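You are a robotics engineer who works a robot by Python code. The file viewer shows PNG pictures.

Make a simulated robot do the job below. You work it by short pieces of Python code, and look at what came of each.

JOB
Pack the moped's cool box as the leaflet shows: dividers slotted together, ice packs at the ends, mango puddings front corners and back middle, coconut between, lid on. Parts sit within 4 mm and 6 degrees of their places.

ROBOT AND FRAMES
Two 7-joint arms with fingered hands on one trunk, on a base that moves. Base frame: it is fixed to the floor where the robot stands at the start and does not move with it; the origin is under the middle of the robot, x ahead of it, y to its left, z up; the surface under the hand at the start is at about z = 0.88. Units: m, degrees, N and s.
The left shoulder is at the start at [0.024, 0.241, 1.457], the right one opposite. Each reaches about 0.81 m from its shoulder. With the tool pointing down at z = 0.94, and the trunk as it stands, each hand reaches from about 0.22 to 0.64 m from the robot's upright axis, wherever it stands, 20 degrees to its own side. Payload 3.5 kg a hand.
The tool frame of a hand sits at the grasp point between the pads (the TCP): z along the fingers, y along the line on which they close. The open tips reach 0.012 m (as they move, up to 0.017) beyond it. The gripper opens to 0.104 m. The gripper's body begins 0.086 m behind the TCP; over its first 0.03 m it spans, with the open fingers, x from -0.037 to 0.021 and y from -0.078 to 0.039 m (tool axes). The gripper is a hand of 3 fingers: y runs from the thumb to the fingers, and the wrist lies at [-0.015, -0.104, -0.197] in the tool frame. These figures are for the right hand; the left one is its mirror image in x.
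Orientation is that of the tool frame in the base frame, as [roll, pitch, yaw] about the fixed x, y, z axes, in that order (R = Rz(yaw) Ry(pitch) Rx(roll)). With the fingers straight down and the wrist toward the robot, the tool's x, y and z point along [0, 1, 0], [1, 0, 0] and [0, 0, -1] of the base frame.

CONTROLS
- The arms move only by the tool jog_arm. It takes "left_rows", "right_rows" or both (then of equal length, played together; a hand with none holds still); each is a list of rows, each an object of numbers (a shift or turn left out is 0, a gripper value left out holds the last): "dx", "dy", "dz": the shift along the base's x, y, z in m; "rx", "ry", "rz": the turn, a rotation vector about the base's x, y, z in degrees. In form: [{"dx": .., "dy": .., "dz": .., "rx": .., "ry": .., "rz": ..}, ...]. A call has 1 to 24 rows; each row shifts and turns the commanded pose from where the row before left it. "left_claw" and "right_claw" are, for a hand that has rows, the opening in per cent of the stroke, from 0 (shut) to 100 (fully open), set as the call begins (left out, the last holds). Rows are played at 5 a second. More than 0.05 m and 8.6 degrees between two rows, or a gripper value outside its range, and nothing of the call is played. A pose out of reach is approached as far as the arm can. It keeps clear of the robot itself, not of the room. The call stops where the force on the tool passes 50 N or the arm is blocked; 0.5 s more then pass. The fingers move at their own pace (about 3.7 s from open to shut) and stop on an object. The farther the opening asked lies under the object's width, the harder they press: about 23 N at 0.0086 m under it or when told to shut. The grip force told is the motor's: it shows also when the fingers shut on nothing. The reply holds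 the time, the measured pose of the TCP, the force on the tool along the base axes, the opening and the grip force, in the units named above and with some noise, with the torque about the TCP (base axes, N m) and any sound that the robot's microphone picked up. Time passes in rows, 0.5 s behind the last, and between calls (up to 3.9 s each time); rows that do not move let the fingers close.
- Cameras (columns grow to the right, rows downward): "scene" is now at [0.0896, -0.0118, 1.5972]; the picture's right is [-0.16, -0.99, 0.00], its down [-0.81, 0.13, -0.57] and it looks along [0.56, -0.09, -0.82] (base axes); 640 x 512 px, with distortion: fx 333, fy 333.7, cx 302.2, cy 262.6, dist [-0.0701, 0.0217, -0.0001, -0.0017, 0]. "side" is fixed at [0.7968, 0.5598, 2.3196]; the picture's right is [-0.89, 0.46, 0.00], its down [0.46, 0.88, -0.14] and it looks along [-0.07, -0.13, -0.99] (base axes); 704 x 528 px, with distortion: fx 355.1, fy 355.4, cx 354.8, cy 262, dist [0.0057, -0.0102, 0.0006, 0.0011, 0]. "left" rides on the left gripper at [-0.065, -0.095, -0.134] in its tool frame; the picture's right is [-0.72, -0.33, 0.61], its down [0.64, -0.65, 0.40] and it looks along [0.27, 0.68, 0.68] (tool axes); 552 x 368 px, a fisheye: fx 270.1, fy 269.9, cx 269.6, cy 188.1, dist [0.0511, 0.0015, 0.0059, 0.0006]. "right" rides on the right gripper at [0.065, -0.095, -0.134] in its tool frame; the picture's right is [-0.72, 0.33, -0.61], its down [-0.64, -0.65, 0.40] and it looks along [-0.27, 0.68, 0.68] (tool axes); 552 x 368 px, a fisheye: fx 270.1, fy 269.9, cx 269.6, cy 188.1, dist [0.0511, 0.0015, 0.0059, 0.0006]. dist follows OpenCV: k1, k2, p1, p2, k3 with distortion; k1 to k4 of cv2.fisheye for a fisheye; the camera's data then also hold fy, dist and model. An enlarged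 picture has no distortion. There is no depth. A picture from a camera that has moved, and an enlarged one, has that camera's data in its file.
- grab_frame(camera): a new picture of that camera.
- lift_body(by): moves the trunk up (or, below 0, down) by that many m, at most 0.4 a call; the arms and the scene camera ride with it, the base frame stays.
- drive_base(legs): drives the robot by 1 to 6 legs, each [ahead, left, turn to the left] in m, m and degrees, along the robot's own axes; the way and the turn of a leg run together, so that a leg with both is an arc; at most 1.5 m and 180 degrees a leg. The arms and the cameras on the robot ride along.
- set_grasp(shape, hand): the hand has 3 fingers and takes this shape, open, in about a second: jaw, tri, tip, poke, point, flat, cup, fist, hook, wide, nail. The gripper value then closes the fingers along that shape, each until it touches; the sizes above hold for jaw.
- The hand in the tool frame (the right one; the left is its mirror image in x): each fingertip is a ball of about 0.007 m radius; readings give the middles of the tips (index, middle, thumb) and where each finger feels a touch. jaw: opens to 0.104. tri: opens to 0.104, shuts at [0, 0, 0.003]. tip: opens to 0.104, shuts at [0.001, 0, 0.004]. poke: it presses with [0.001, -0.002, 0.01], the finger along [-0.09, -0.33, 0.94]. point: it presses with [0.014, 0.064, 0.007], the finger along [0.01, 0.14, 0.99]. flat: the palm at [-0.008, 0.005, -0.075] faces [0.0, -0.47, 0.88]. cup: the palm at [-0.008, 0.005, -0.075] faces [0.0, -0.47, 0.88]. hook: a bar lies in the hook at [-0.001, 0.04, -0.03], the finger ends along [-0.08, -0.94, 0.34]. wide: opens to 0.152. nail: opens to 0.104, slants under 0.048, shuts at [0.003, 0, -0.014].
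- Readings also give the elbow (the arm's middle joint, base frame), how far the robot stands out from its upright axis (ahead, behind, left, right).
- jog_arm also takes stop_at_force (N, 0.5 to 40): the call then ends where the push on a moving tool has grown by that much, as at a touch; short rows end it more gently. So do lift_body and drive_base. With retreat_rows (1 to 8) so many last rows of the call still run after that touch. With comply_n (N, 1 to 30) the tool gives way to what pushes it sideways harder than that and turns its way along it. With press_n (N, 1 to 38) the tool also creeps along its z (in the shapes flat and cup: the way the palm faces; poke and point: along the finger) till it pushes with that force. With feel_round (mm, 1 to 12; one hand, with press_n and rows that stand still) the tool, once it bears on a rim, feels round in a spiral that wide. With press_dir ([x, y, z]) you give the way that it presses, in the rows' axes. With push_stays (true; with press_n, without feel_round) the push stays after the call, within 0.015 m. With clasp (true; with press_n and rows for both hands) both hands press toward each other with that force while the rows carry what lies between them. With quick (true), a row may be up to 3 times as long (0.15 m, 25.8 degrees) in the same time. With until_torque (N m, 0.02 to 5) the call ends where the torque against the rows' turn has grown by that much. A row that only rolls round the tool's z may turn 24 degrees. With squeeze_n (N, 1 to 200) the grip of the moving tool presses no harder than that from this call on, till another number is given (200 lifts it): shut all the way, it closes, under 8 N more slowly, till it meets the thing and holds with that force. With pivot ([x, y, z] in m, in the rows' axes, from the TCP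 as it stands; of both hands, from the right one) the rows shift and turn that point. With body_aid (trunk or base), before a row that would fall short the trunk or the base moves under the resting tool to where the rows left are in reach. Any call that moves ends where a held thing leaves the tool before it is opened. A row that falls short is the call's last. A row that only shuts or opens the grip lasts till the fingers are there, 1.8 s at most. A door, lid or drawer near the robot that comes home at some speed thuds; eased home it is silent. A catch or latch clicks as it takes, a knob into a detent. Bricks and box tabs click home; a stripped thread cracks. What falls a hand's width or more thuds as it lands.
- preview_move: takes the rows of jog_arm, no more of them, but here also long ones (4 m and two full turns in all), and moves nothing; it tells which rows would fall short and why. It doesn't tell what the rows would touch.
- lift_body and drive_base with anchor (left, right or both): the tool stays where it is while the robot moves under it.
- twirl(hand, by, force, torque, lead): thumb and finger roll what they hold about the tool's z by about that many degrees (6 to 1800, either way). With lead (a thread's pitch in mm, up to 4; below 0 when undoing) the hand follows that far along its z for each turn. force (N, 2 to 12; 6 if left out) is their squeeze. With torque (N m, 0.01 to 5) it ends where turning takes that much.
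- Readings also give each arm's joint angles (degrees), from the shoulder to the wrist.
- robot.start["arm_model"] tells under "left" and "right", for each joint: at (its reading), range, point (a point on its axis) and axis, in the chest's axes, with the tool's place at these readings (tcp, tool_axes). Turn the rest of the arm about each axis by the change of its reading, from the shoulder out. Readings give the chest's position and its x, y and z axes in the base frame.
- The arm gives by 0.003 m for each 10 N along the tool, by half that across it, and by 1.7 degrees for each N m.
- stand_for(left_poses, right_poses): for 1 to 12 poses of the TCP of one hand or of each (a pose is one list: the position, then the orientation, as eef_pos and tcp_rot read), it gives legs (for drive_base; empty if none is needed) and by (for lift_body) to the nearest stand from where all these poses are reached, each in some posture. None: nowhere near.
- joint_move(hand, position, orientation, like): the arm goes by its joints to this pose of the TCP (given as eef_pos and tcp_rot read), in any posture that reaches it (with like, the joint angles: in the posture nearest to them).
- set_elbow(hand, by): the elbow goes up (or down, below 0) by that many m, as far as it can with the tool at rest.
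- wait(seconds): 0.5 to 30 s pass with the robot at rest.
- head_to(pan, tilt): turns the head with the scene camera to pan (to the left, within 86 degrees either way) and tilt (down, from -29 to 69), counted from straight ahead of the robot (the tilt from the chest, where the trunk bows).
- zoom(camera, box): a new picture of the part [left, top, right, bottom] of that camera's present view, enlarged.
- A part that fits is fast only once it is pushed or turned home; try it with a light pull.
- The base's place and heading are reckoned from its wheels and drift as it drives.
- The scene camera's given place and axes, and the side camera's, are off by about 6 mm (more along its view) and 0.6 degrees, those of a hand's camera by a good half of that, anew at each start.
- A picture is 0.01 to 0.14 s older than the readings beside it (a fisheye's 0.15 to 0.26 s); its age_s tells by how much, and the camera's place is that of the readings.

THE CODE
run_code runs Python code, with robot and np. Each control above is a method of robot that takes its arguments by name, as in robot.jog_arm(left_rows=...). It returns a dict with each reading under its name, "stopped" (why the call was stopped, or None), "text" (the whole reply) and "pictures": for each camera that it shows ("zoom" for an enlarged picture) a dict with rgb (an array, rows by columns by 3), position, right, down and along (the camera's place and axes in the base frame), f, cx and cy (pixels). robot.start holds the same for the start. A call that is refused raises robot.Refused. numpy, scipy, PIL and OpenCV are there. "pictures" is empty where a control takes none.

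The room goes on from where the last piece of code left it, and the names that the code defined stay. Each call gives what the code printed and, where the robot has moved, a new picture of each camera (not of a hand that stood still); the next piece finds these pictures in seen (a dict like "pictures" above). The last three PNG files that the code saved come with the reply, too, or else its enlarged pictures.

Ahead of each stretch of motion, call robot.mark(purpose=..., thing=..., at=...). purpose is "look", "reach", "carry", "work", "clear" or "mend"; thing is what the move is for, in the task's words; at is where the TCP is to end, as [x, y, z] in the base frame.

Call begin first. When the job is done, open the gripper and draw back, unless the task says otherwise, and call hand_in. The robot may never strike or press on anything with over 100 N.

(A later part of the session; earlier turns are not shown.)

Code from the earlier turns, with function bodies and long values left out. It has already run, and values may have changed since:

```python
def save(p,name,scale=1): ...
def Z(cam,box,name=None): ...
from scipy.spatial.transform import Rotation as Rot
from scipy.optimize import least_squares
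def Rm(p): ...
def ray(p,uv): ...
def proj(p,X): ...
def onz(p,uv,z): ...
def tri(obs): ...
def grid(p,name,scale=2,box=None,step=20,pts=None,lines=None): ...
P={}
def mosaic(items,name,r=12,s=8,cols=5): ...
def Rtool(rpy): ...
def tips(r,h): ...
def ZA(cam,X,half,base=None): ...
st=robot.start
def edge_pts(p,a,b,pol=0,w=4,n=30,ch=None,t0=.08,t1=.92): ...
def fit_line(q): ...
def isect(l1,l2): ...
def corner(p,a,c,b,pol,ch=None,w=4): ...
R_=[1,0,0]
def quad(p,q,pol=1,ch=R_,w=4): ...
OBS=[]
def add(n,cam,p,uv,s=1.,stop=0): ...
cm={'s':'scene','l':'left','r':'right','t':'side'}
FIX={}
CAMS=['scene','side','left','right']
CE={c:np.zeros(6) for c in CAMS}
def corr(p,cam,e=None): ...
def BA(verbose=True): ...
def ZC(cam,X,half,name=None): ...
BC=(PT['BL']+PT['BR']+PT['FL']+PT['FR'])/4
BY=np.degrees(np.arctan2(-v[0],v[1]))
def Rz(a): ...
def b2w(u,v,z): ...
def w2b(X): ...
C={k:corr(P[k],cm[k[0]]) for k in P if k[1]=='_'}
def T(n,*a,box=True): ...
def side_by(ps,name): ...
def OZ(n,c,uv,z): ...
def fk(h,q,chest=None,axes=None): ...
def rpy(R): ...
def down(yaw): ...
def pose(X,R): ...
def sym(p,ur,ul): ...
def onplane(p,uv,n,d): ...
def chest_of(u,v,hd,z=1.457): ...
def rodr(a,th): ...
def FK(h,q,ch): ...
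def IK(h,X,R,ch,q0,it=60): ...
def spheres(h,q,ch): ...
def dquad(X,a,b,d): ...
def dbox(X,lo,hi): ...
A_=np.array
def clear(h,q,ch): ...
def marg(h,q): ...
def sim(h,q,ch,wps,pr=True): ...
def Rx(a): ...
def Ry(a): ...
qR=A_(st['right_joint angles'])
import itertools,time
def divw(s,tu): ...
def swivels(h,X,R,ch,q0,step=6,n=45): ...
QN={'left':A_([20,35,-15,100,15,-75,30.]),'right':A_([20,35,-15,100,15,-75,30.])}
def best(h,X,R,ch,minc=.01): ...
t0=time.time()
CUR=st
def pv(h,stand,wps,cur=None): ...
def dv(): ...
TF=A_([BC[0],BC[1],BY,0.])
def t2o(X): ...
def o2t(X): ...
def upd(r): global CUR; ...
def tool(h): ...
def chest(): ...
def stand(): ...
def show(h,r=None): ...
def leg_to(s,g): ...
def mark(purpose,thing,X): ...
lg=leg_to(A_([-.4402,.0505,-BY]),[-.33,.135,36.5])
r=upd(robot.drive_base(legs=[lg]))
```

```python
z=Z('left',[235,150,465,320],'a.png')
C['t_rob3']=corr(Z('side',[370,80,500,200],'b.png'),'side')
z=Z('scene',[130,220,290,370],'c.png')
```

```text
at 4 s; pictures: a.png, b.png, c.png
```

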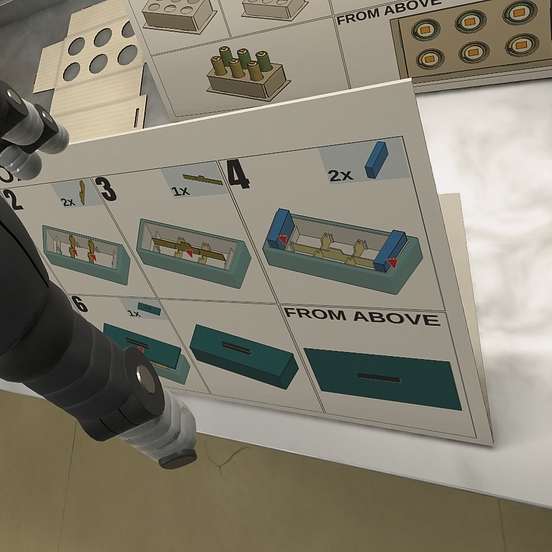

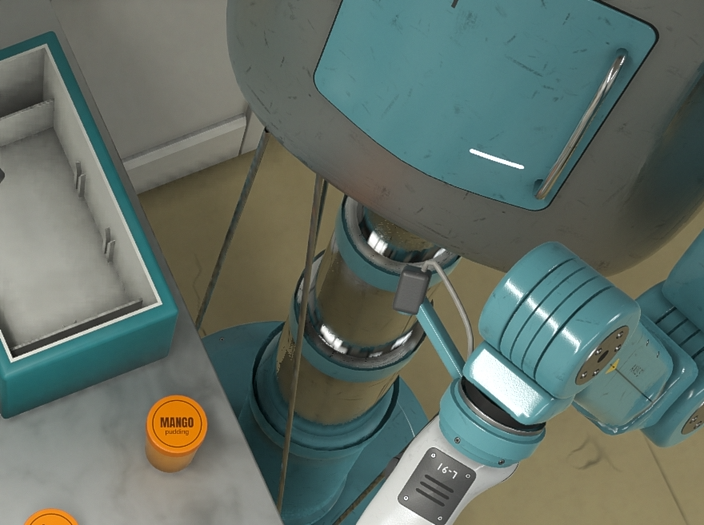

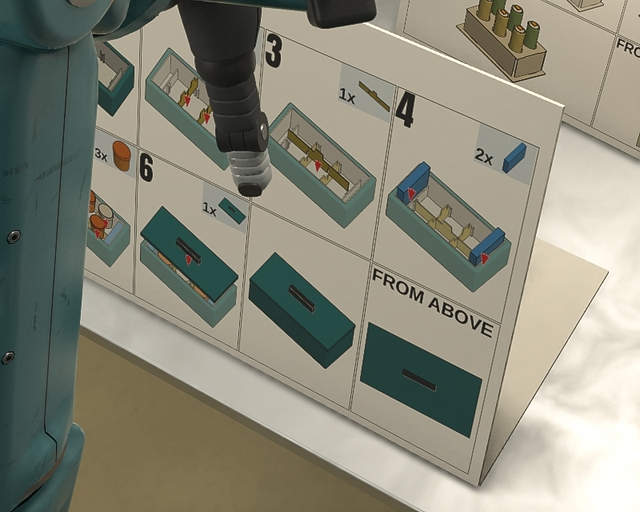

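```python
p=C['t_rob2']
f=lambda x:np.r_[proj(p,[-x[0],x[1],x[2]])[0]-[351,403],proj(p,[x[0],-x[1],x[2]])[0]-[182,280]]
s=least_squares(f,[.13,.13,.25]);print(s.x,s.fun);an=s.x
x,y,a=CUR['robot x, y, heading'];r2w=lambda X:Rz(a)@A_(X)+[x,y,0]
for sx,sy in[(1,1),(1,-1),(-1,1),(-1,-1)]:print(sx,sy,proj(p,an*[sx,sy,1]),proj(C['t_rob3'],r2w(an*[sx,sy,1])))
for z in(.88,1.0,1.05,1.1):
    print(z,[ (Rz(a).T@(onz(C['t_rob3'],uv,z)-[x,y,0])).round(3) for uv in[(267,130),(320,178),(311,250),(300,340),(240,205)]])
```

```text
[0.0742 0.1633 0.292 ] [0.0922 0.0463 0.0936 0.0496]
1 1 [[274.8123 441.9443]] [[362.0549 572.2693]]
1 -1 [[182.0936 280.0496]] [[153.664  450.0511]]
-1 1 [[351.0922 403.0463]] [[416.5158 482.011 ]]
-1 -1 [[257.3192 242.6202]] [[209.2387 361.8655]]
0.88 [array([-0.05 , -0.172,  0.88 ]), array([-0.034, -0.101,  0.88 ]), array([ 0.037, -0.071,  0.88 ]), array([ 0.123, -0.033,  0.88 ]), array([ 0.033, -0.154,  0.88 ])]
1.0 [array([ 0.023, -0.152,  1.   ]), array([ 0.039, -0.087,  1.   ]), array([ 0.103, -0.059,  1.   ]), array([ 0.182, -0.025,  1.   ]), array([ 0.099, -0.136,  1.   ])]
1.05 [array([ 0.054, -0.144,  1.05 ]), array([ 0.069, -0.081,  1.05 ]), array([ 0.131, -0.054,  1.05 ]), array([ 0.207, -0.021,  1.05 ]), array([ 0.127, -0.128,  1.05 ])]
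1.1 [array([ 0.085, -0.135,  1.1  ]), array([ 0.099, -0.076,  1.1  ]), array([ 0.159, -0.05 ,  1.1  ]), array([ 0.232, -0.018,  1.1  ]), array([ 0.155, -0.12 ,  1.1  ])]
at 4 s; pictures: none, as the robot has not moved
```

```python
def rows_for(h,wps,speed=.04,wspeed=7.5,blend=.03,start=None,N=None):
    x0,R0=start or tool(h);Xs=[x0]+[A_(w[0],float) for w in wps];Rs=[R0]+[w[1] for w in wps]
    dX=[x0];dR=[Rot.from_matrix(R0).as_quat()];s=[0]
    for i in range(len(wps)):
        w=Rot.from_matrix(Rs[i+1]@Rs[i].T).as_rotvec();sp=wps[i][2] if len(wps[i])>2 else speed
        L=max(np.linalg.norm(Xs[i+1]-Xs[i])/sp,np.degrees(np.linalg.norm(w))/wspeed,1e-3)
        for t in np.arange(1,41)/40:
            dX.append(Xs[i]+(Xs[i+1]-Xs[i])*t);qq=(Rot.from_rotvec(w*t)*Rot.from_matrix(Rs[i])).as_quat()
            dR.append(qq if qq@dR[-1]>0 else -qq);s.append(s[-1]+L/40)
    D=np.c_[A_(dX),A_(dR)];s=A_(s)
    n=N or int(np.ceil(s[-1]+(1.3 if s[-1]>1.5 else 0)))
    wt=np.ones(n)
    if n>=s[-1]+1.3 and n>=3: wt[0]=wt[-1]=.4
    ss=np.r_[0,np.cumsum(wt)]/wt.sum()*s[-1]
    g=lambda t:A_([np.interp(t,s,D[:,k]) for k in range(7)])
    out=[];xp,Rp=x0,R0;path=[]
    for t in ss[1:]:
        b=min(blend/.04,t,s[-1]-t);d=np.mean([g(t+b*k) for k in(-1,-.5,0,.5,1)],0)
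        X=d[:3];R=Rot.from_quat(d[3:]).as_matrix();path.append((X,R))
        v=Rz(TF[2])@(X-xp);w=Rz(TF[2])@np.degrees(Rot.from_matrix(R@Rp.T).as_rotvec());xp,Rp=X,R
        out.append(dict(zip(['dx','dy','dz','rx','ry','rz'],[round(float(k),5) for k in np.r_[v,w]])))
    return out
CMD={}
def cmd(h):
    if h in CMD: return o2t(CMD[h][0]),Rz(TF[2]).T@CMD[h][1]
    return tool(h)
def go(h,wps,claw=None,hold=0,speed=.04,wspeed=7.5,blend=.03,quiet=False,**kw):
    rows=rows_for(h,wps,speed,wspeed,blend,cmd(h))+[{'dx':0.}]*hold
    k=int(np.ceil(len(rows)/24));n=int(np.ceil(len(rows)/k))
    for i in range(0,len(rows),n):
        a={h+'_rows':rows[i:i+n],**kw}
        if claw is not None:a[h+'_claw']=claw
        r=upd(robot.jog_arm(**a))
        if r['stopped']:break
    CMD[h]=(t2o(wps[-1][0]),Rz(TF[2])@wps[-1][1])
    if r['stopped'] or 'press_n' in kw or 'comply_n' in kw or np.linalg.norm(tool(h)[0]-wps[-1][0])>.006:CMD.pop(h)
    if not quiet:show(h,r)
    return r
def drive(*goals,**kw):
    s=stand();legs=[]
    for g in goals: legs.append(leg_to(s,g));s=A_(g,float)
    r=upd(robot.drive_base(legs=legs,**kw));CMD.clear();print('drive',np.round(legs,3).tolist(),r['stopped'],stand(),{k:v for k,v in r.items() if k not in st.keys()});return r
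print(pv('right',(-.272,.18,38,1.502),dv())[:200])
r=drive([-.272,.18,38])
if not r['stopped']:
    r=go('right',[([.335,-.005,1.06],down(3)),([.3495,-.016,.99],down(0))],claw=24)
    print(CUR['right_fingertips'])
```

```text
every row is in reach
drive [[0.075, -0.001, 1.814]] None [-0.2741  0.1747 37.8859  1.5035] {}
right tcp [ 0.3468 -0.0154  0.9912] rot [-0.2 -0.1 -0. ] F [-0.1  0.5  0.2] T [-0.    0.05 -0.03] w 0.0257 0.1 q [ -8.  39.   3.  84.  15. -48.  44.] (0.138, 'hand', 'back') t 7.6
   stopped: None {"right joints allow a turn about the tool's z of": [110.0, -30.0]}
[[0.0065, 0.0204, 0.0041], [-0.0113, 0.02, 0.0034], [0.0005, -0.02, 0.0038]]
at 8 s; pictures: scene, right, left, side
```

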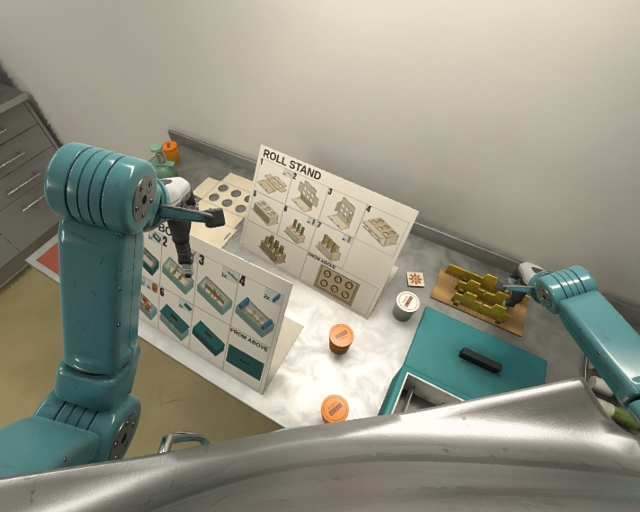

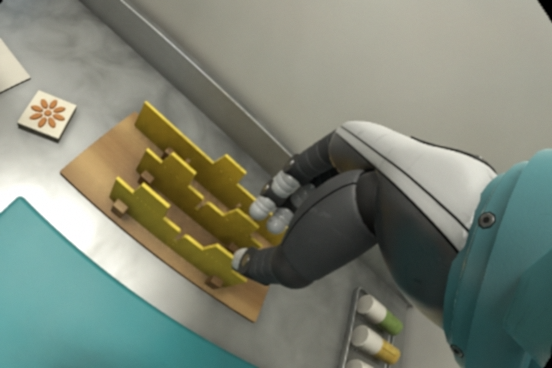

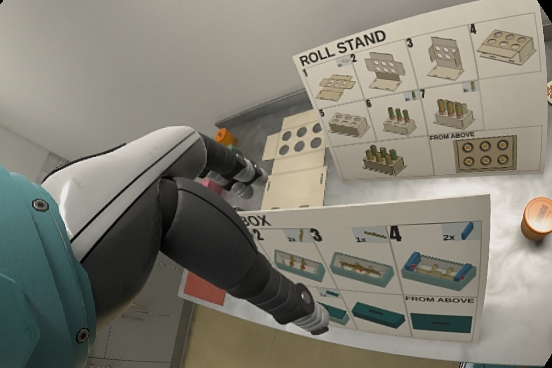

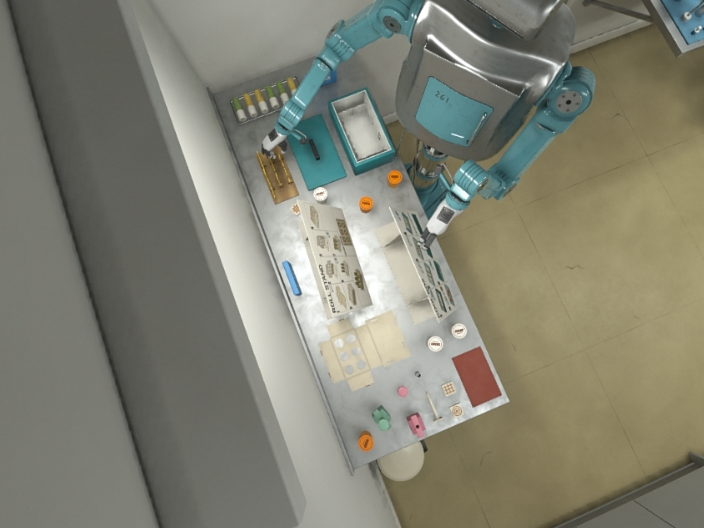

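```python
TF0=A_([BC[0],BC[1],BY,0.])
def toT(p,cam,tf=None,e=None):
    raw=p.get('raw',p);q=corr(raw,cam,e);tf=TF0 if cam=='side' else (TF if tf is None else tf);R=Rz(tf[2]).T
    q['position']=R@(q['position']-[tf[0],tf[1],tf[3]])
    for k in('right','down','along'):q[k]=R@q[k]
    q['raw']=raw;q['cam']=cam;return q
def pic(cam): return toT(robot.grab_frame(camera=cam)['pictures'][cam],cam)
def zt(cam,X,half):
    b=pic(cam);return toT(ZA(cam,X,half,b),cam)
def zb(cam,box): return toT(Z(cam,box),cam)
def poly(pts,closed=False):
    pts=[A_(p,float) for p in pts];return [(pts[i],pts[(i+1)%len(pts)]) for i in range(len(pts)-(0 if closed else 1))]
SHORT=[(-.07,0),(-.07,.04),(-.0521,.04),(-.0494,.06),(-.0238,.06),(-.0211,.04),(-.002,.04),(-.002,.02),(.002,.02),(.002,.04),(.0211,.04),(.0238,.06),(.0494,.06),(.0521,.04),(.07,.04),(.07,0)]
LONG=[(-.1068,0),(-.1068,.04),(-.0155,.04),(-.0128,.06),(.0128,.06),(.0155,.04),(.1068,.04),(.1068,0),(.0386,0),(.0386,.02),(.0346,.02),(.0346,0),(-.0346,0),(-.0346,.02),(-.0386,.02),(-.0386,0)]
def plate(sh,X,R=np.eye(3),off=-.0015): return poly([A_(X)+R@[off,a,b] for a,b in sh],True)
RACK=plate(SHORT,[.3495,.018,.8863])+plate(SHORT,[.3895,.018,.8863])+plate(LONG,[.4295,.018,.8863])
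pr=zt('right',[.38,.02,.92],85);grid(pr,'a.png',2,lines=RACK)
ps=zt('scene',[.38,.02,.92],55);grid(ps,'b.png',2,lines=RACK)
pt=zt('side',[.38,.02,.92],40);grid(pt,'c.png',2,lines=RACK,pts=proj(pt,[o2t(t) for t in tips(CUR,'right')]))
```

```text
at 8 s; pictures: a.png, b.png, c.png
```

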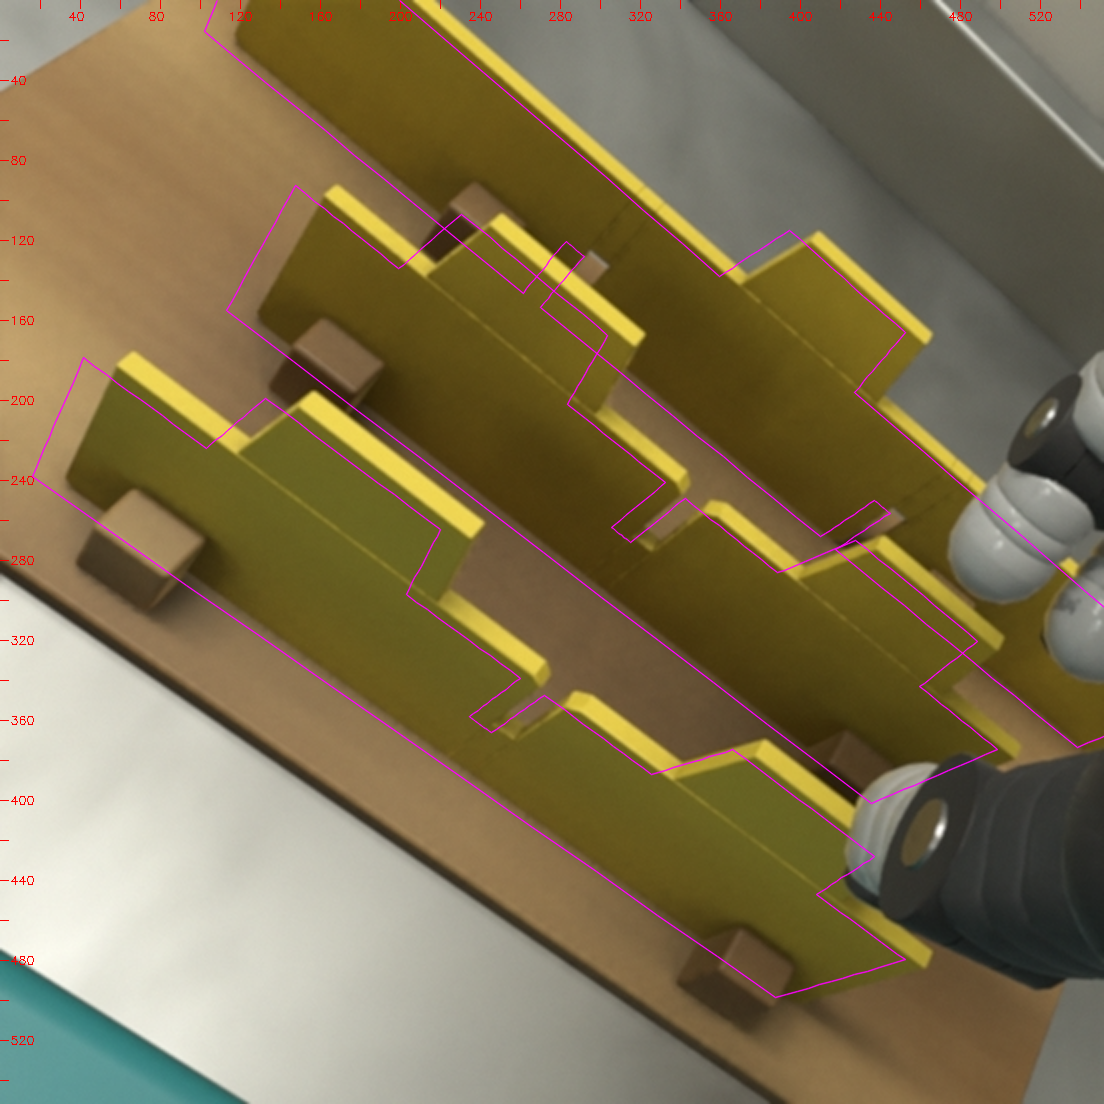

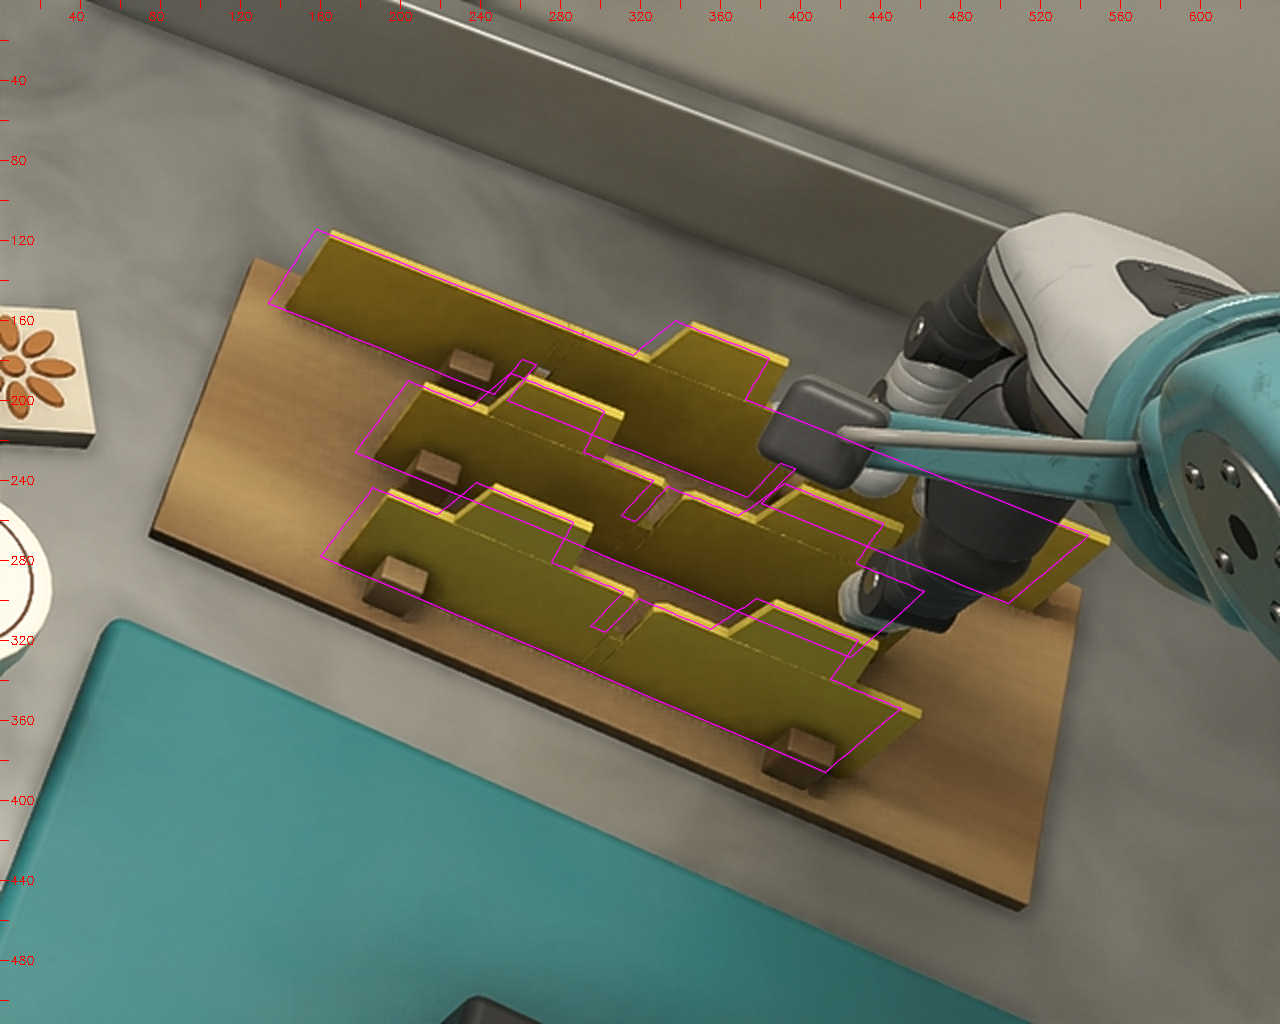

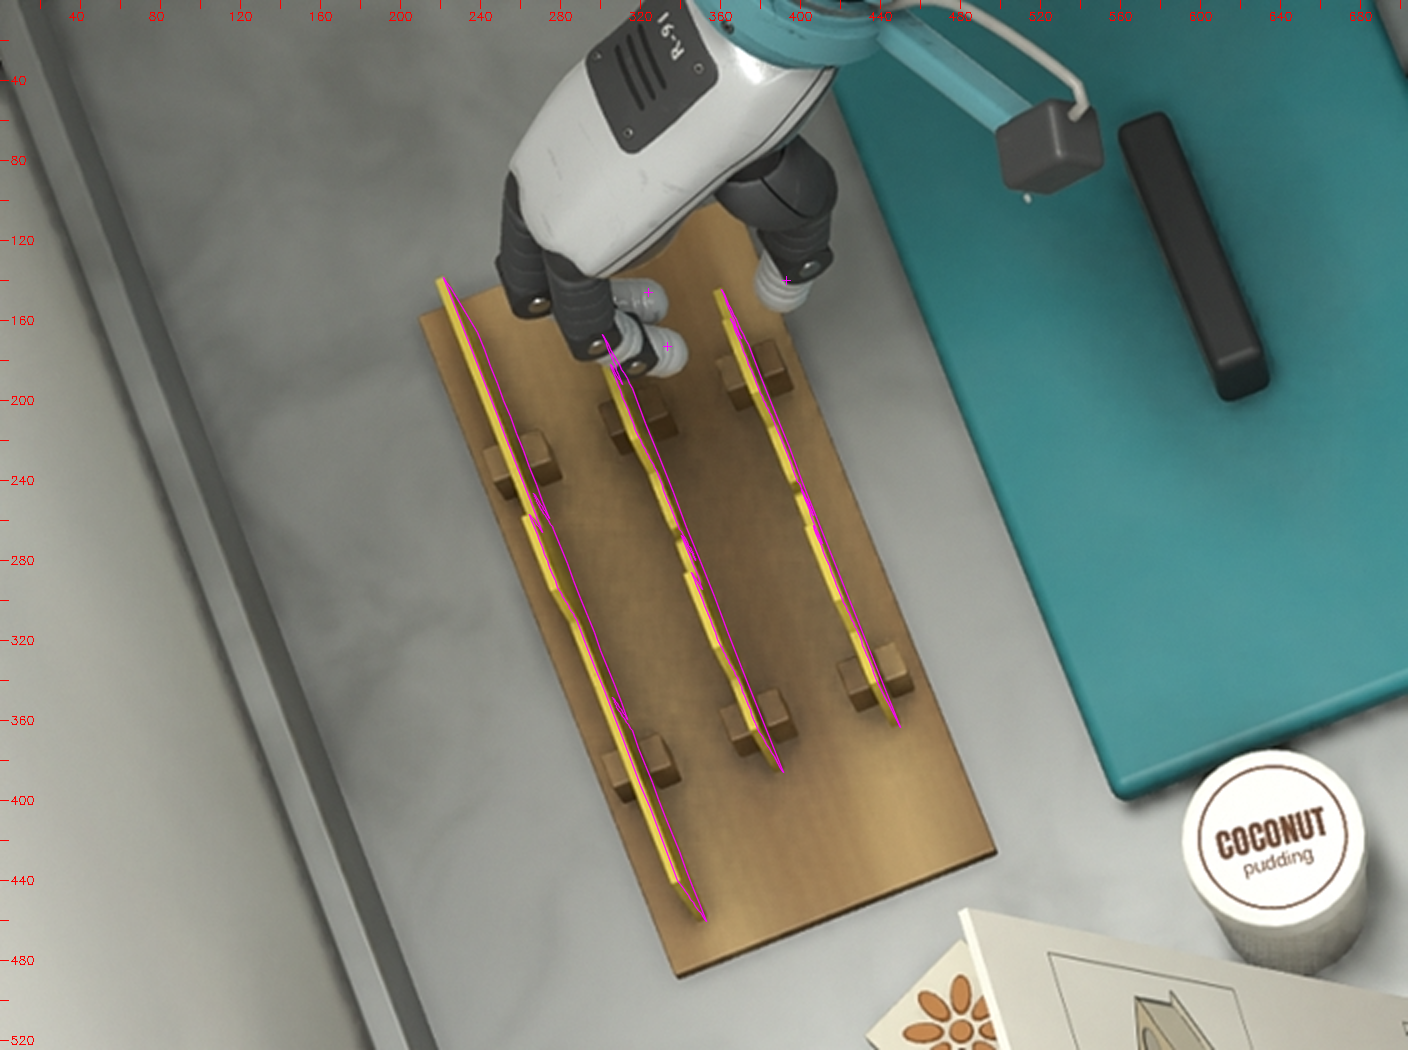

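```python
from scipy.sparse import lil_matrix
O2=[(n,c,p,uv,s,0,c+'0') for n,c,p,uv,s,_ in OBS]
TFS={0:TF0.copy(),1:TF.copy()};STOP=1;LM={}
def ob(n,p,uv,s=.8,shot=None): O2.append((n,p['cam'],p['raw'],A_(uv,float),s,STOP,p['cam']+str(shot or CUR['time_s'])))
def obtip(h,i,p,uv,s=2.5):
    n='%s%d_%s'%(h,i,CUR['time_s']);FIX[n]=tips(CUR,h)[i];ob(n,p,uv,s)
for n,a in{'FtLl':[(198,265),(148,356),(227,182)],'FtLr':[(253,263),(187,323),(270,224)],'Ltl':[(267,150),(137,247),(387,200)],'Ltr':[(318,147.5),(173,217),(423,237)],'FtRl':[(352,258),(266,259),(345,302)]}.items():
    for k,uv in zip('slr',a):O2.append((n,cm[k],P[k+'_div'],A_(uv,float),1.,0,cm[k]+'0'))
for n,uv in{'F_l':(62.3,179.3),'F_r':(464,479),'M_l':(165.3,95),'M_r':(508.3,376.3),'Ltl':(406.5,118),'Ltr':(464,169.3),'FtLl':(153.7,198.5),'FtLr':(239,265),'FtRl':(380,373)}.items():ob(n,pr,uv,1.)
for n,uv in{'L_l':(165.3,116.3),'L_r':(554,270.3),'M_l':(212,192.3),'F_l':(194.3,245.8),'F_r':(460,356.8),'rackFL':(76,264),'rackFR':(514,451.3),'Ltl':(346,162),'Ltr':(393.5,180.5),'FtLl':(247,243.5),'FtLr':(296,263.5),'FtRl':(387.5,301.3)}.items():ob(n,ps,uv)
obtip('right',0,pr,(502,275));obtip('right',0,pt,(333,177));obtip('right',1,pt,(323,150));obtip('right',2,pt,(391,143))
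def fproj(p,X):
    if 'dist' in p: return proj(p,X)[0]
    d=X-p['position'];z=d@p['along'];return A_([d@p['right']/z*p['f']+p['cx'],d@p['down']/z*p['f']+p['cy']])
def BA2(pl=False):
    global TF
    O=[o for o in O2 if o[0] in FIX or len({x[6] for x in O2 if x[0]==o[0]})>1]
    names=sorted({o[0] for o in O if o[0] not in FIX});stops=sorted({o[5] for o in O}-{0});shots=sorted({o[6] for o in O if o[1]!='side'})
    X0=[LM[n] if n in LM else tri([(toT(o[2],o[1],TFS[o[5]]),o[3]) for o in O if o[0]==n])[0] for n in names]
    i1=24;i2=i1+3*len(stops);i3=i2+6*len(shots)
    x0=np.r_[np.concatenate([CE[c] for c in CAMS]),np.concatenate([TFS[s][:3]*[1,1,np.pi/180] for s in stops]),np.zeros(6*len(shots)),np.concatenate(X0)]
    sg=np.concatenate([A_([.005,.005,.008,.008,.008,.008])*(1 if c in('scene','side') else .55) for c in CAMS]);ss=np.tile([.0006]*3+[.0012]*3,len(shots))
    def res(x):
        tf={0:TF0,**{s:np.r_[x[i1+3*i:i1+3*i+3]*[1,1,180/np.pi],0] for i,s in enumerate(stops)}};X=dict(zip(names,x[i3:].reshape(-1,3)));cache={};r=[]
        for n,c,p,uv,s,sp,sh in O:
            own=n in FIX and n.startswith(c);key=(id(p),own)
            if key not in cache:
                e=x[6*CAMS.index(c):][:6]
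                if c!='side' and not own:e=e+x[i2+6*shots.index(sh):][:6]
                cache[key]=toT(p,c,tf[sp],e)
            Y=Rz(tf[sp][2]).T@(FIX[n]-[tf[sp][0],tf[sp][1],0]) if n in FIX else X[n]
            r.append((fproj(cache[key],Y)-uv)/s)
        return np.concatenate(r+[x[:24]/sg,x[i2:i3]/ss])
    s=least_squares(res,x0,x_scale=.001,loss='soft_l1',f_scale=2,max_nfev=12)
    for i,c in enumerate(CAMS):CE[c]=s.x[6*i:6*i+6];print(c,(CE[c][:3]*1000).round(1),np.degrees(CE[c][3:]).round(2))
    for i,k in enumerate(stops):TFS[k]=np.r_[s.x[i1+3*i:i1+3*i+3]*[1,1,180/np.pi],0]
    TF=TFS[STOP].copy();print('TF-TF0',TF-TF0)
    for i,n in enumerate(names):
        LM[n]=s.x[i3+3*i:][:3]
        if pl:print(n,LM[n])
    r=res(s.x);print([(o[0],o[6],r[2*i:2*i+2].round(1).tolist()) for i,o in enumerate(O) if np.abs(r[2*i:2*i+2]).max()>2])
pb=zt('scene',[.07,.13,.984],40);print(proj(pb,[[.0745,.1387,.984],[-.0745,.1387,.984],[.0745,-.1387,.984]]));save(pb,'a.png')
BA2(True);show('right')
```

```text
[[ 296.744   228.7585]
 [ 129.7398  681.9482]
 [1221.9613  696.4001]]
scene [ -7.7  -1.8 -11.8] [ 0.35 -0.17 -0.01]
side [-1.3 -2.   3.6] [-0.03 -0.06  0.03]
left [-1.7 -1.5 -3.5] [-0.16  0.16  0.  ]
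right [ 0.5  1.  -4.1] [ 0.03  0.43 -0.22]
TF-TF0 [ 0.0001 -0.     -0.379   0.    ]
BL [0.074  0.1384 0.984 ]
BR [ 0.0739 -0.1386  0.9847]
FL [-0.0747  0.1385  0.9845]
FR [-0.075  -0.1384  0.9854]
F_l [0.3483 0.0878 0.9268]
F_r [ 0.3487 -0.0521  0.9272]
FtLl [0.3487 0.0671 0.9467]
FtLr [0.3484 0.0414 0.9472]
FtRl [ 0.3489 -0.0058  0.9466]
L_l [0.4277 0.1249 0.9268]
L_r [ 0.4283 -0.0884  0.9275]
Ltl [0.4284 0.0308 0.9466]
Ltr [0.4287 0.0053 0.9465]
M_l [0.3882 0.0879 0.9268]
M_r [ 0.3882 -0.0518  0.9274]
rackFL [0.3333 0.137  0.8861]
rackFR [ 0.3334 -0.1011  0.888 ]
[('right2', 'right0', [2.0, -3.5]), ('Ltl', 'left0', [-0.1, 2.1]), ('right0_7.6', 'right7.6', [-3.6, 1.2])]
right tcp [ 0.3468 -0.0132  0.9912] rot [-0.2 -0.1  0.4] F [-0.1  0.5  0.2] T [-0.01  0.05 -0.03] w 0.0257 0.1 q [ -8.  39.   3.  84.  15. -48.  44.] (0.138, 'hand', 'back') t 7.6
at 8 s; pictures: a.png
```

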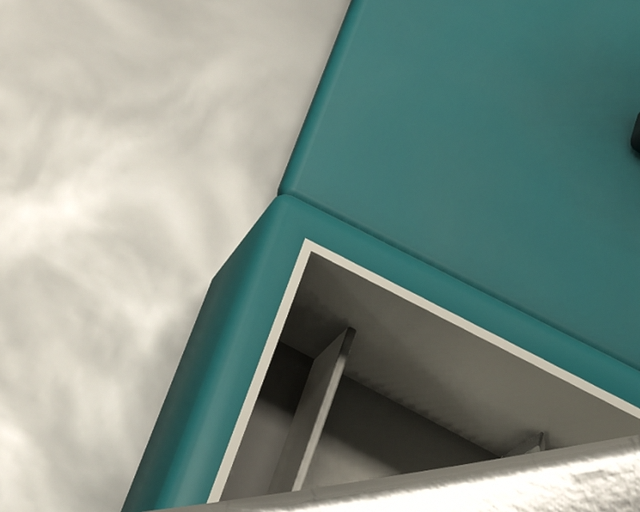

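```python
ob('BL',pb,corner(pb,(208,500),(304,238),(639,414),1,R_),.5);BA2()
r=go('right',[([.3483,-.0162,.972],down(0),.012),([.3485,-.0162,.938],down(0),.012)],claw=14)
r=go('right',[cmd('right')],claw=0,hold=2)
print(CUR['right_fingertips'])
pr=zt('right',[.35,.02,.92],100);grid(pr,'a.png',2,lines=plate(SHORT,[.3485,.018,.887]))
```

```text
scene [ -6.5  -1.7 -12.2] [ 0.36 -0.27  0.02]
side [-1.  -3.3  0.2] [-0.15 -0.07 -0.02]
left [-1.4 -1.6 -3.7] [-0.19  0.05  0.02]
right [ 0.6  1.4 -3.6] [ 0.11  0.39 -0.19]
TF-TF0 [-0.0012 -0.0013 -0.2904  0.    ]
[('right2', 'right0', [2.0, -3.4]), ('Ltl', 'left0', [-0.0, 2.1]), ('right0_7.6', 'right7.6', [-3.5, 1.0])]
right tcp [ 0.3461 -0.016   0.9381] rot [-0.2 -0.1  0.3] F [ 0.7  0.1 -0.1] T [-0.02  0.02  0.01] w 0.0132 0.2 q [ -4.  35.  -0.  71.  12. -39.  42.] (0.108, 'hand', 'table') t 9.3
   stopped: None {"right joints allow a turn about the tool's z of": [90.0, -20.0]}
right tcp [ 0.3462 -0.0161  0.938 ] rot [-0.2 -0.1  0.2] F [ 0.1 -0.5  0.5] T [-0.01  0.02 -0.05] w 0.0 23.3 q [ -4.  35.   0.  71.  11. -39.  42.] (0.109, 'hand', 'table') t 10.8
   stopped: None {'left_mean force': [0.09, 0.11, -0.23], 'right_mean force': [0.16, -0.11, 0.04], 'right_touch': [[0.0113, 0.0012, 0.0032], [-0.0096, 0.0011, 0.0032], [0.0021, -0.0016, 0.0028]], "right joints allow a turn about the tool's z of": [90.0, -20.0]}
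[[0.0103, 0.0049, 0.0026], [-0.0092, 0.0064, 0.0028], [0.0018, -0.0075, 0.0024]]
at 11 s; pictures: scene, right, side, a.png
```

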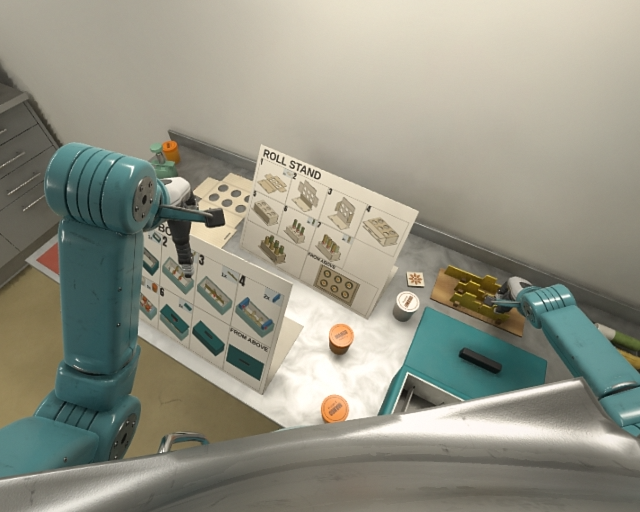

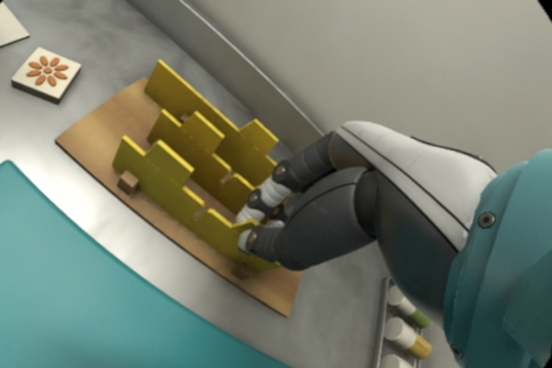

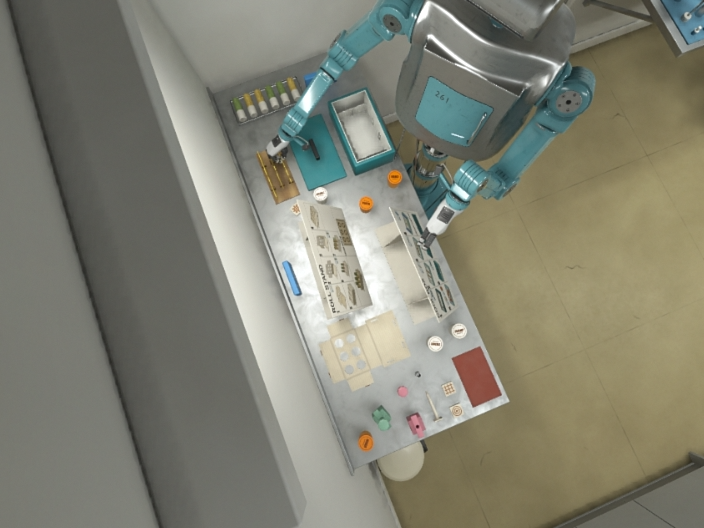

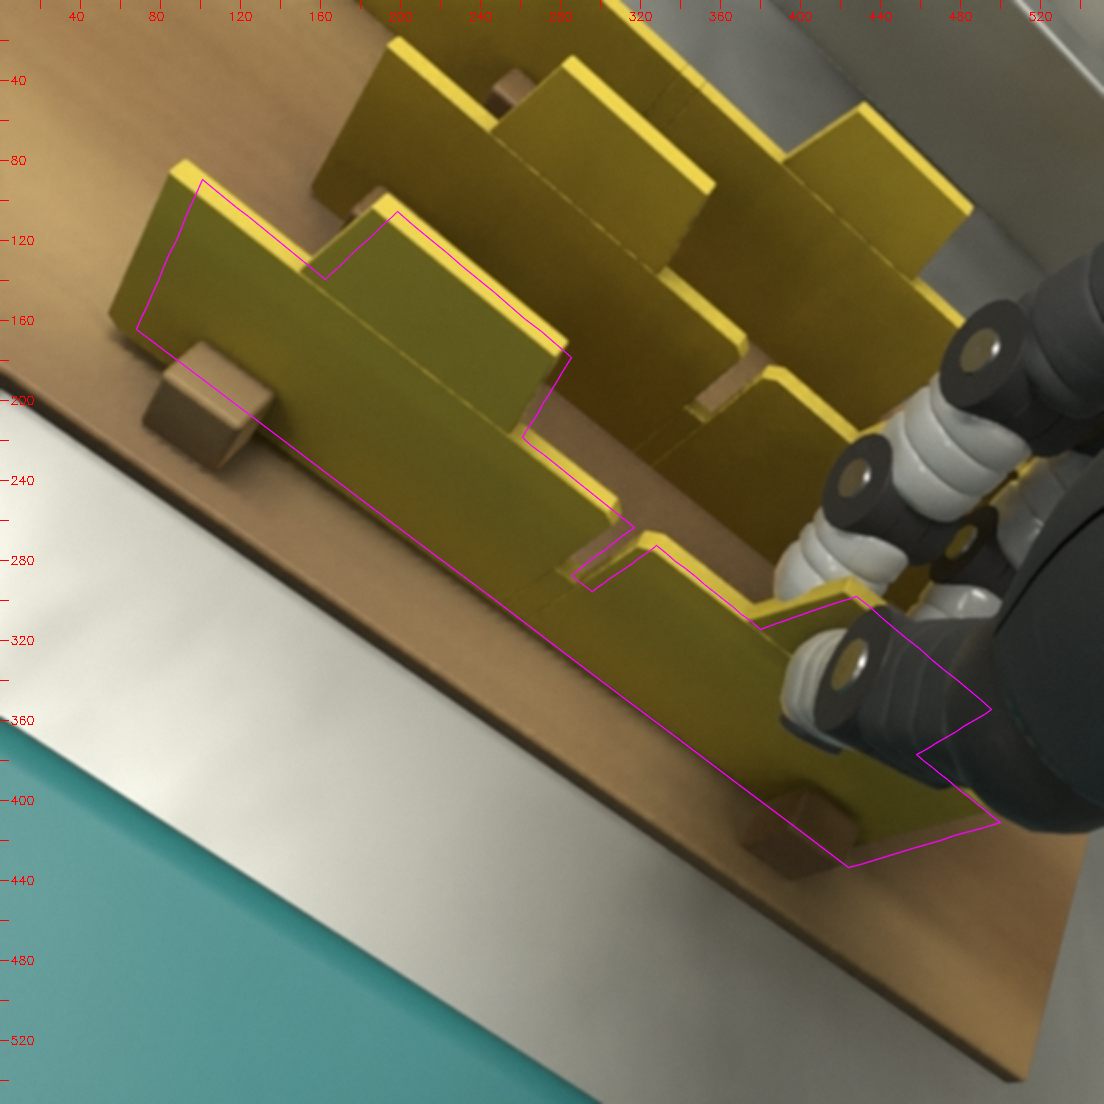

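```python
def cmd(h): return tool(h)
mark('carry','first short divider',[.0366,.0366,.948])
X,R=tool('right')
r=go('right',[(X+[0,0,.02],R,.01),(X+[0,0,.07],R,.025),([.2,.01,1.06],down(45)),([.0366,.0366,1.05],down(90))])
print(CUR['right_fingertips'])
def rect(hu,hv,z,c=(0,0)): return poly([[c[0]+a*hu,c[1]+b*hv,z] for a,b in[(1,1),(1,-1),(-1,-1),(-1,1)]],True)
BOX=rect(.0745,.1386,.9845)+rect(.071,.1075,.896)
for su in(1,-1):
    for sv in(1,-1):
        for k in(1,-1): BOX+=poly([[su*.066,sv*.0366+k*a,z] for a,z in[(.0022,.896),(.0022,.924),(.007,.936),(.007,.896)]],True)
for sv in(1,-1):
    BOX+=poly([[-.071,sv*.1075,.939],[.071,sv*.1075,.939]])
    for k in(1,-1): BOX+=poly([[k*a,sv*.1025,z] for a,z in[(.0022,.896),(.0022,.924),(.007,.936),(.007,.896)]],True)
X,R=tool('right')
pr=zb('right',[70,90,348,368]);grid(pr,'a.png',2,lines=BOX+plate(SHORT,X+[-.0366,0,-.051],Rz(90)))
pt=zt('side',[0,0,.98],52);grid(pt,'b.png',2,lines=BOX+plate(SHORT,X+[-.0366,0,-.051],Rz(90),.0015))
```

```text
right tcp [0.0368 0.0367 1.0528] rot [-0.   0.1 89.8] F [ 0.5  0.8 -1. ] T [-0.04 -0.   -0.01] w 0.0031 0.1 q [-66.  71.   5. 128.  49. -16. -18.] (0.111, 'elbow', 'rwall') t 14.9
   stopped: None {"right joints allow a turn about the tool's z of": [70.0, -10.0], 'heard': 'thud'}
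[[0.0071, 0.0059, 0.0048], [-0.0131, 0.0053, 0.0034], [0.0003, -0.0052, 0.0002]]
at 15 s; pictures: scene, right, side, a.png, b.png
```

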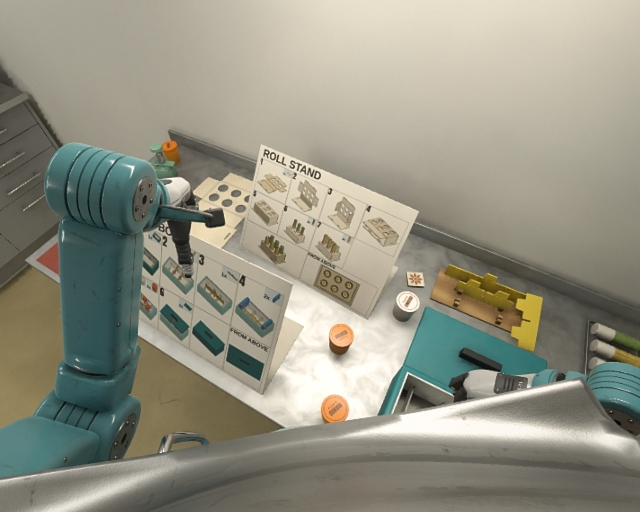

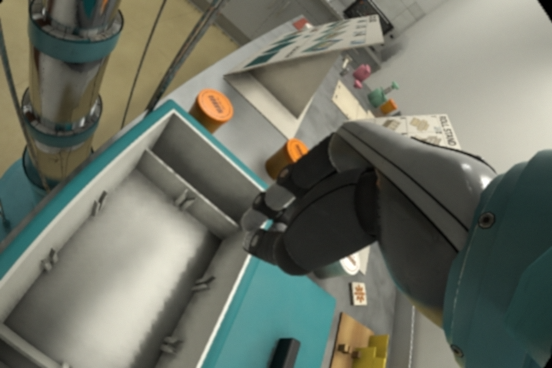

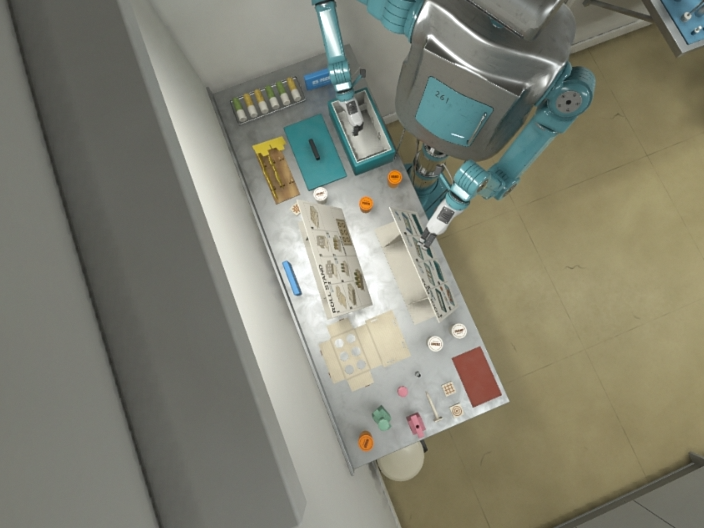

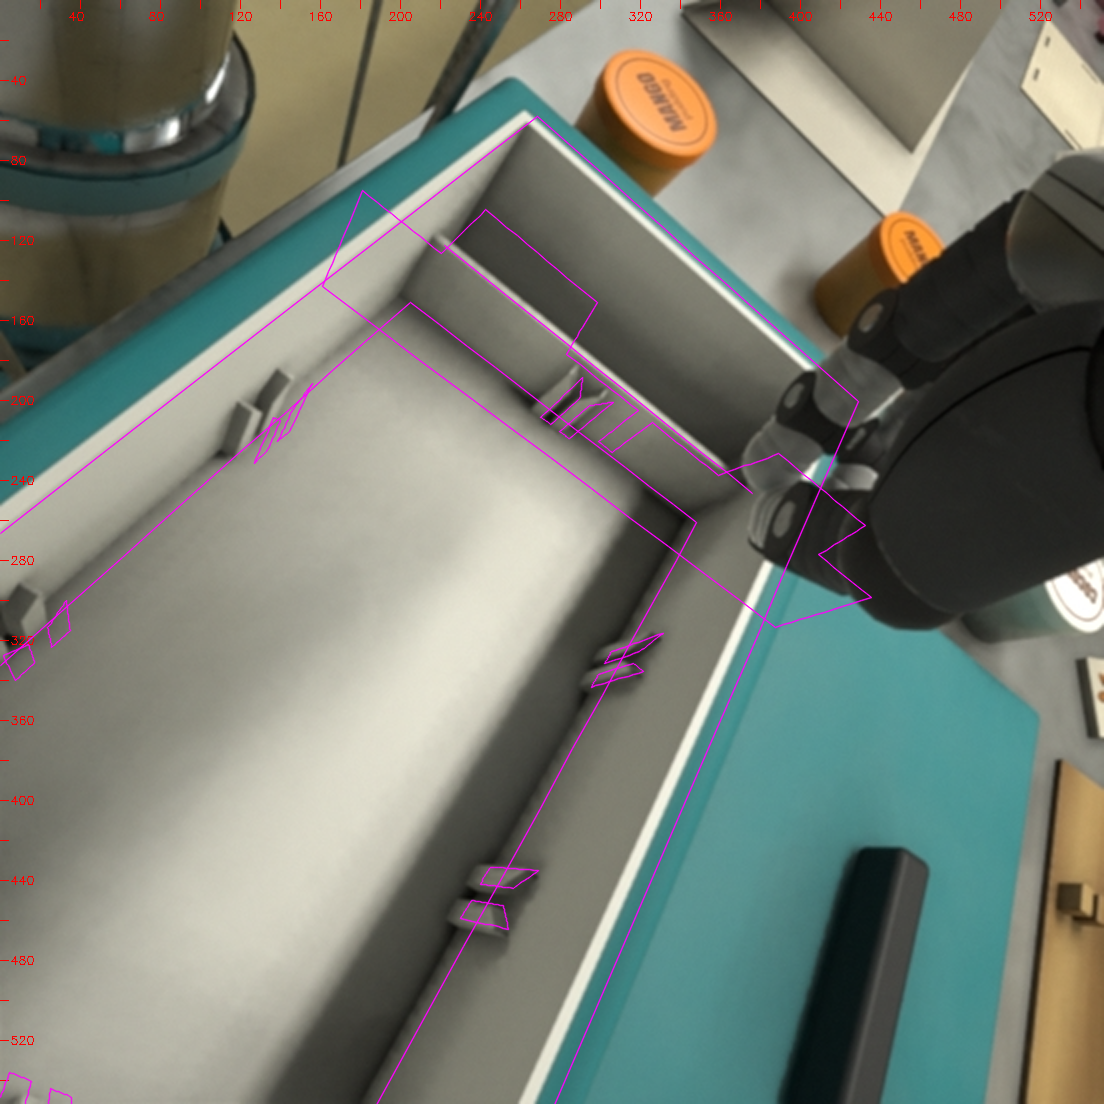

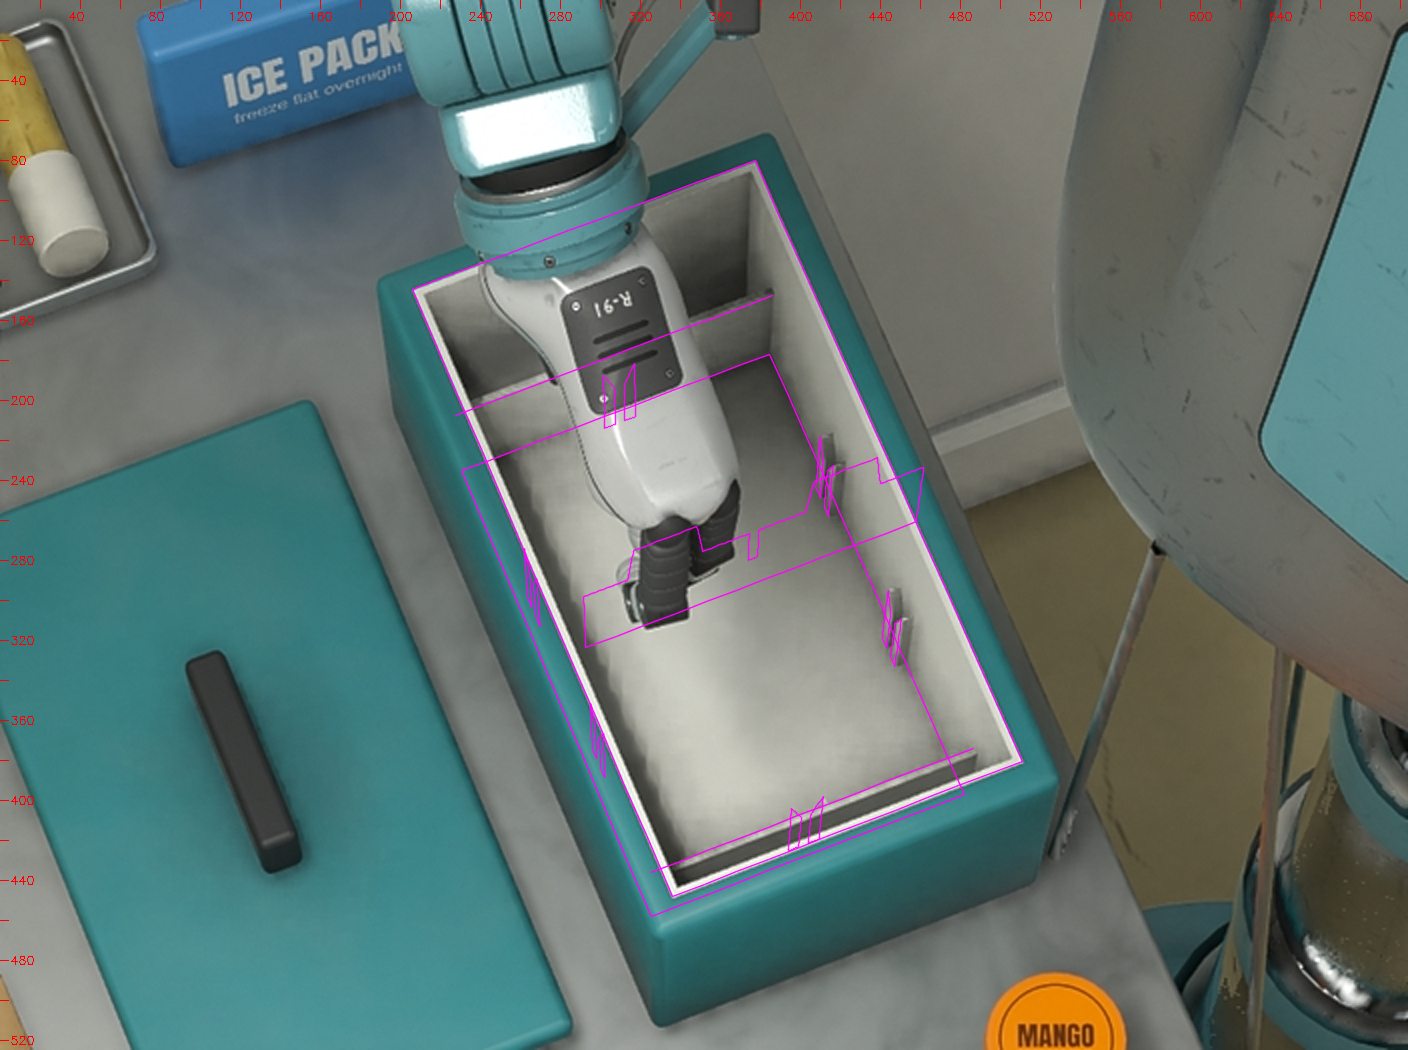

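```python
print(r['text'])
PB1=pr
pt=zt('side',[.38,-.05,.9],36);grid(pt,'a.png',2)
ps=zt('scene',[.38,-.05,.9],48);grid(ps,'b.png',2)
```

```text
time_s: 14.9
left_eef_pos: [0.473, 0.436, 1.2599]
left_tcp_rot: [-180.0, -0.1, 122.4]
left_force: [0.5, -0.2, 0.6]
left_wrist_torque: [0.02, 0.0, -0.02]
left_grip_width: 0.1037
left_finger_force: 0.0
left_shape: jaw
left_fingertips: [[-0.0062, 0.0582, 0.0024], [0.0114, 0.0591, 0.0033], [0.0009, -0.059, 0.0023]]
left_joint angles: [25.8, 1.1, -23.9, 125.2, -4.1, -114.1, 22.0]
left_elbow: [0.2044, 0.4013, 1.2417]
right_eef_pos: [0.4726, -0.06, 1.0528]
right_tcp_rot: [-179.9, 0.0, 174.1]
right_force: [0.6, 0.7, -1.0]
right_wrist_torque: [-0.04, 0.0, -0.01]
right_grip_width: 0.0031
right_finger_force: 0.1
right_shape: jaw
right_fingertips: [[0.0071, 0.0059, 0.0048], [-0.0131, 0.0053, 0.0034], [0.0003, -0.0052, 0.0002]]
right_joint angles: [-65.7, 71.4, 4.6, 128.1, 48.6, -15.8, -17.7]
right_elbow: [0.4205, -0.3622, 1.4366]
right joints allow a turn about the tool's z of: [70.0, -10.0]
trunk travel left (down, up): [-0.597, 0.158]
robot x, y, heading: [0.1773, 0.1082, 32.5]
stands out: [0.499, 0.24, 0.301, 0.602]
chest position: [0.1827, 0.11, 1.5028]
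chest axes: [[0.8435, 0.537, -0.0058], [-0.537, 0.8436, 0.0], [0.0049, 0.0031, 1.0]]
head pan, tilt: [-9.1, 55.3]
heard: thud
at 15 s; pictures: a.png, b.png
```

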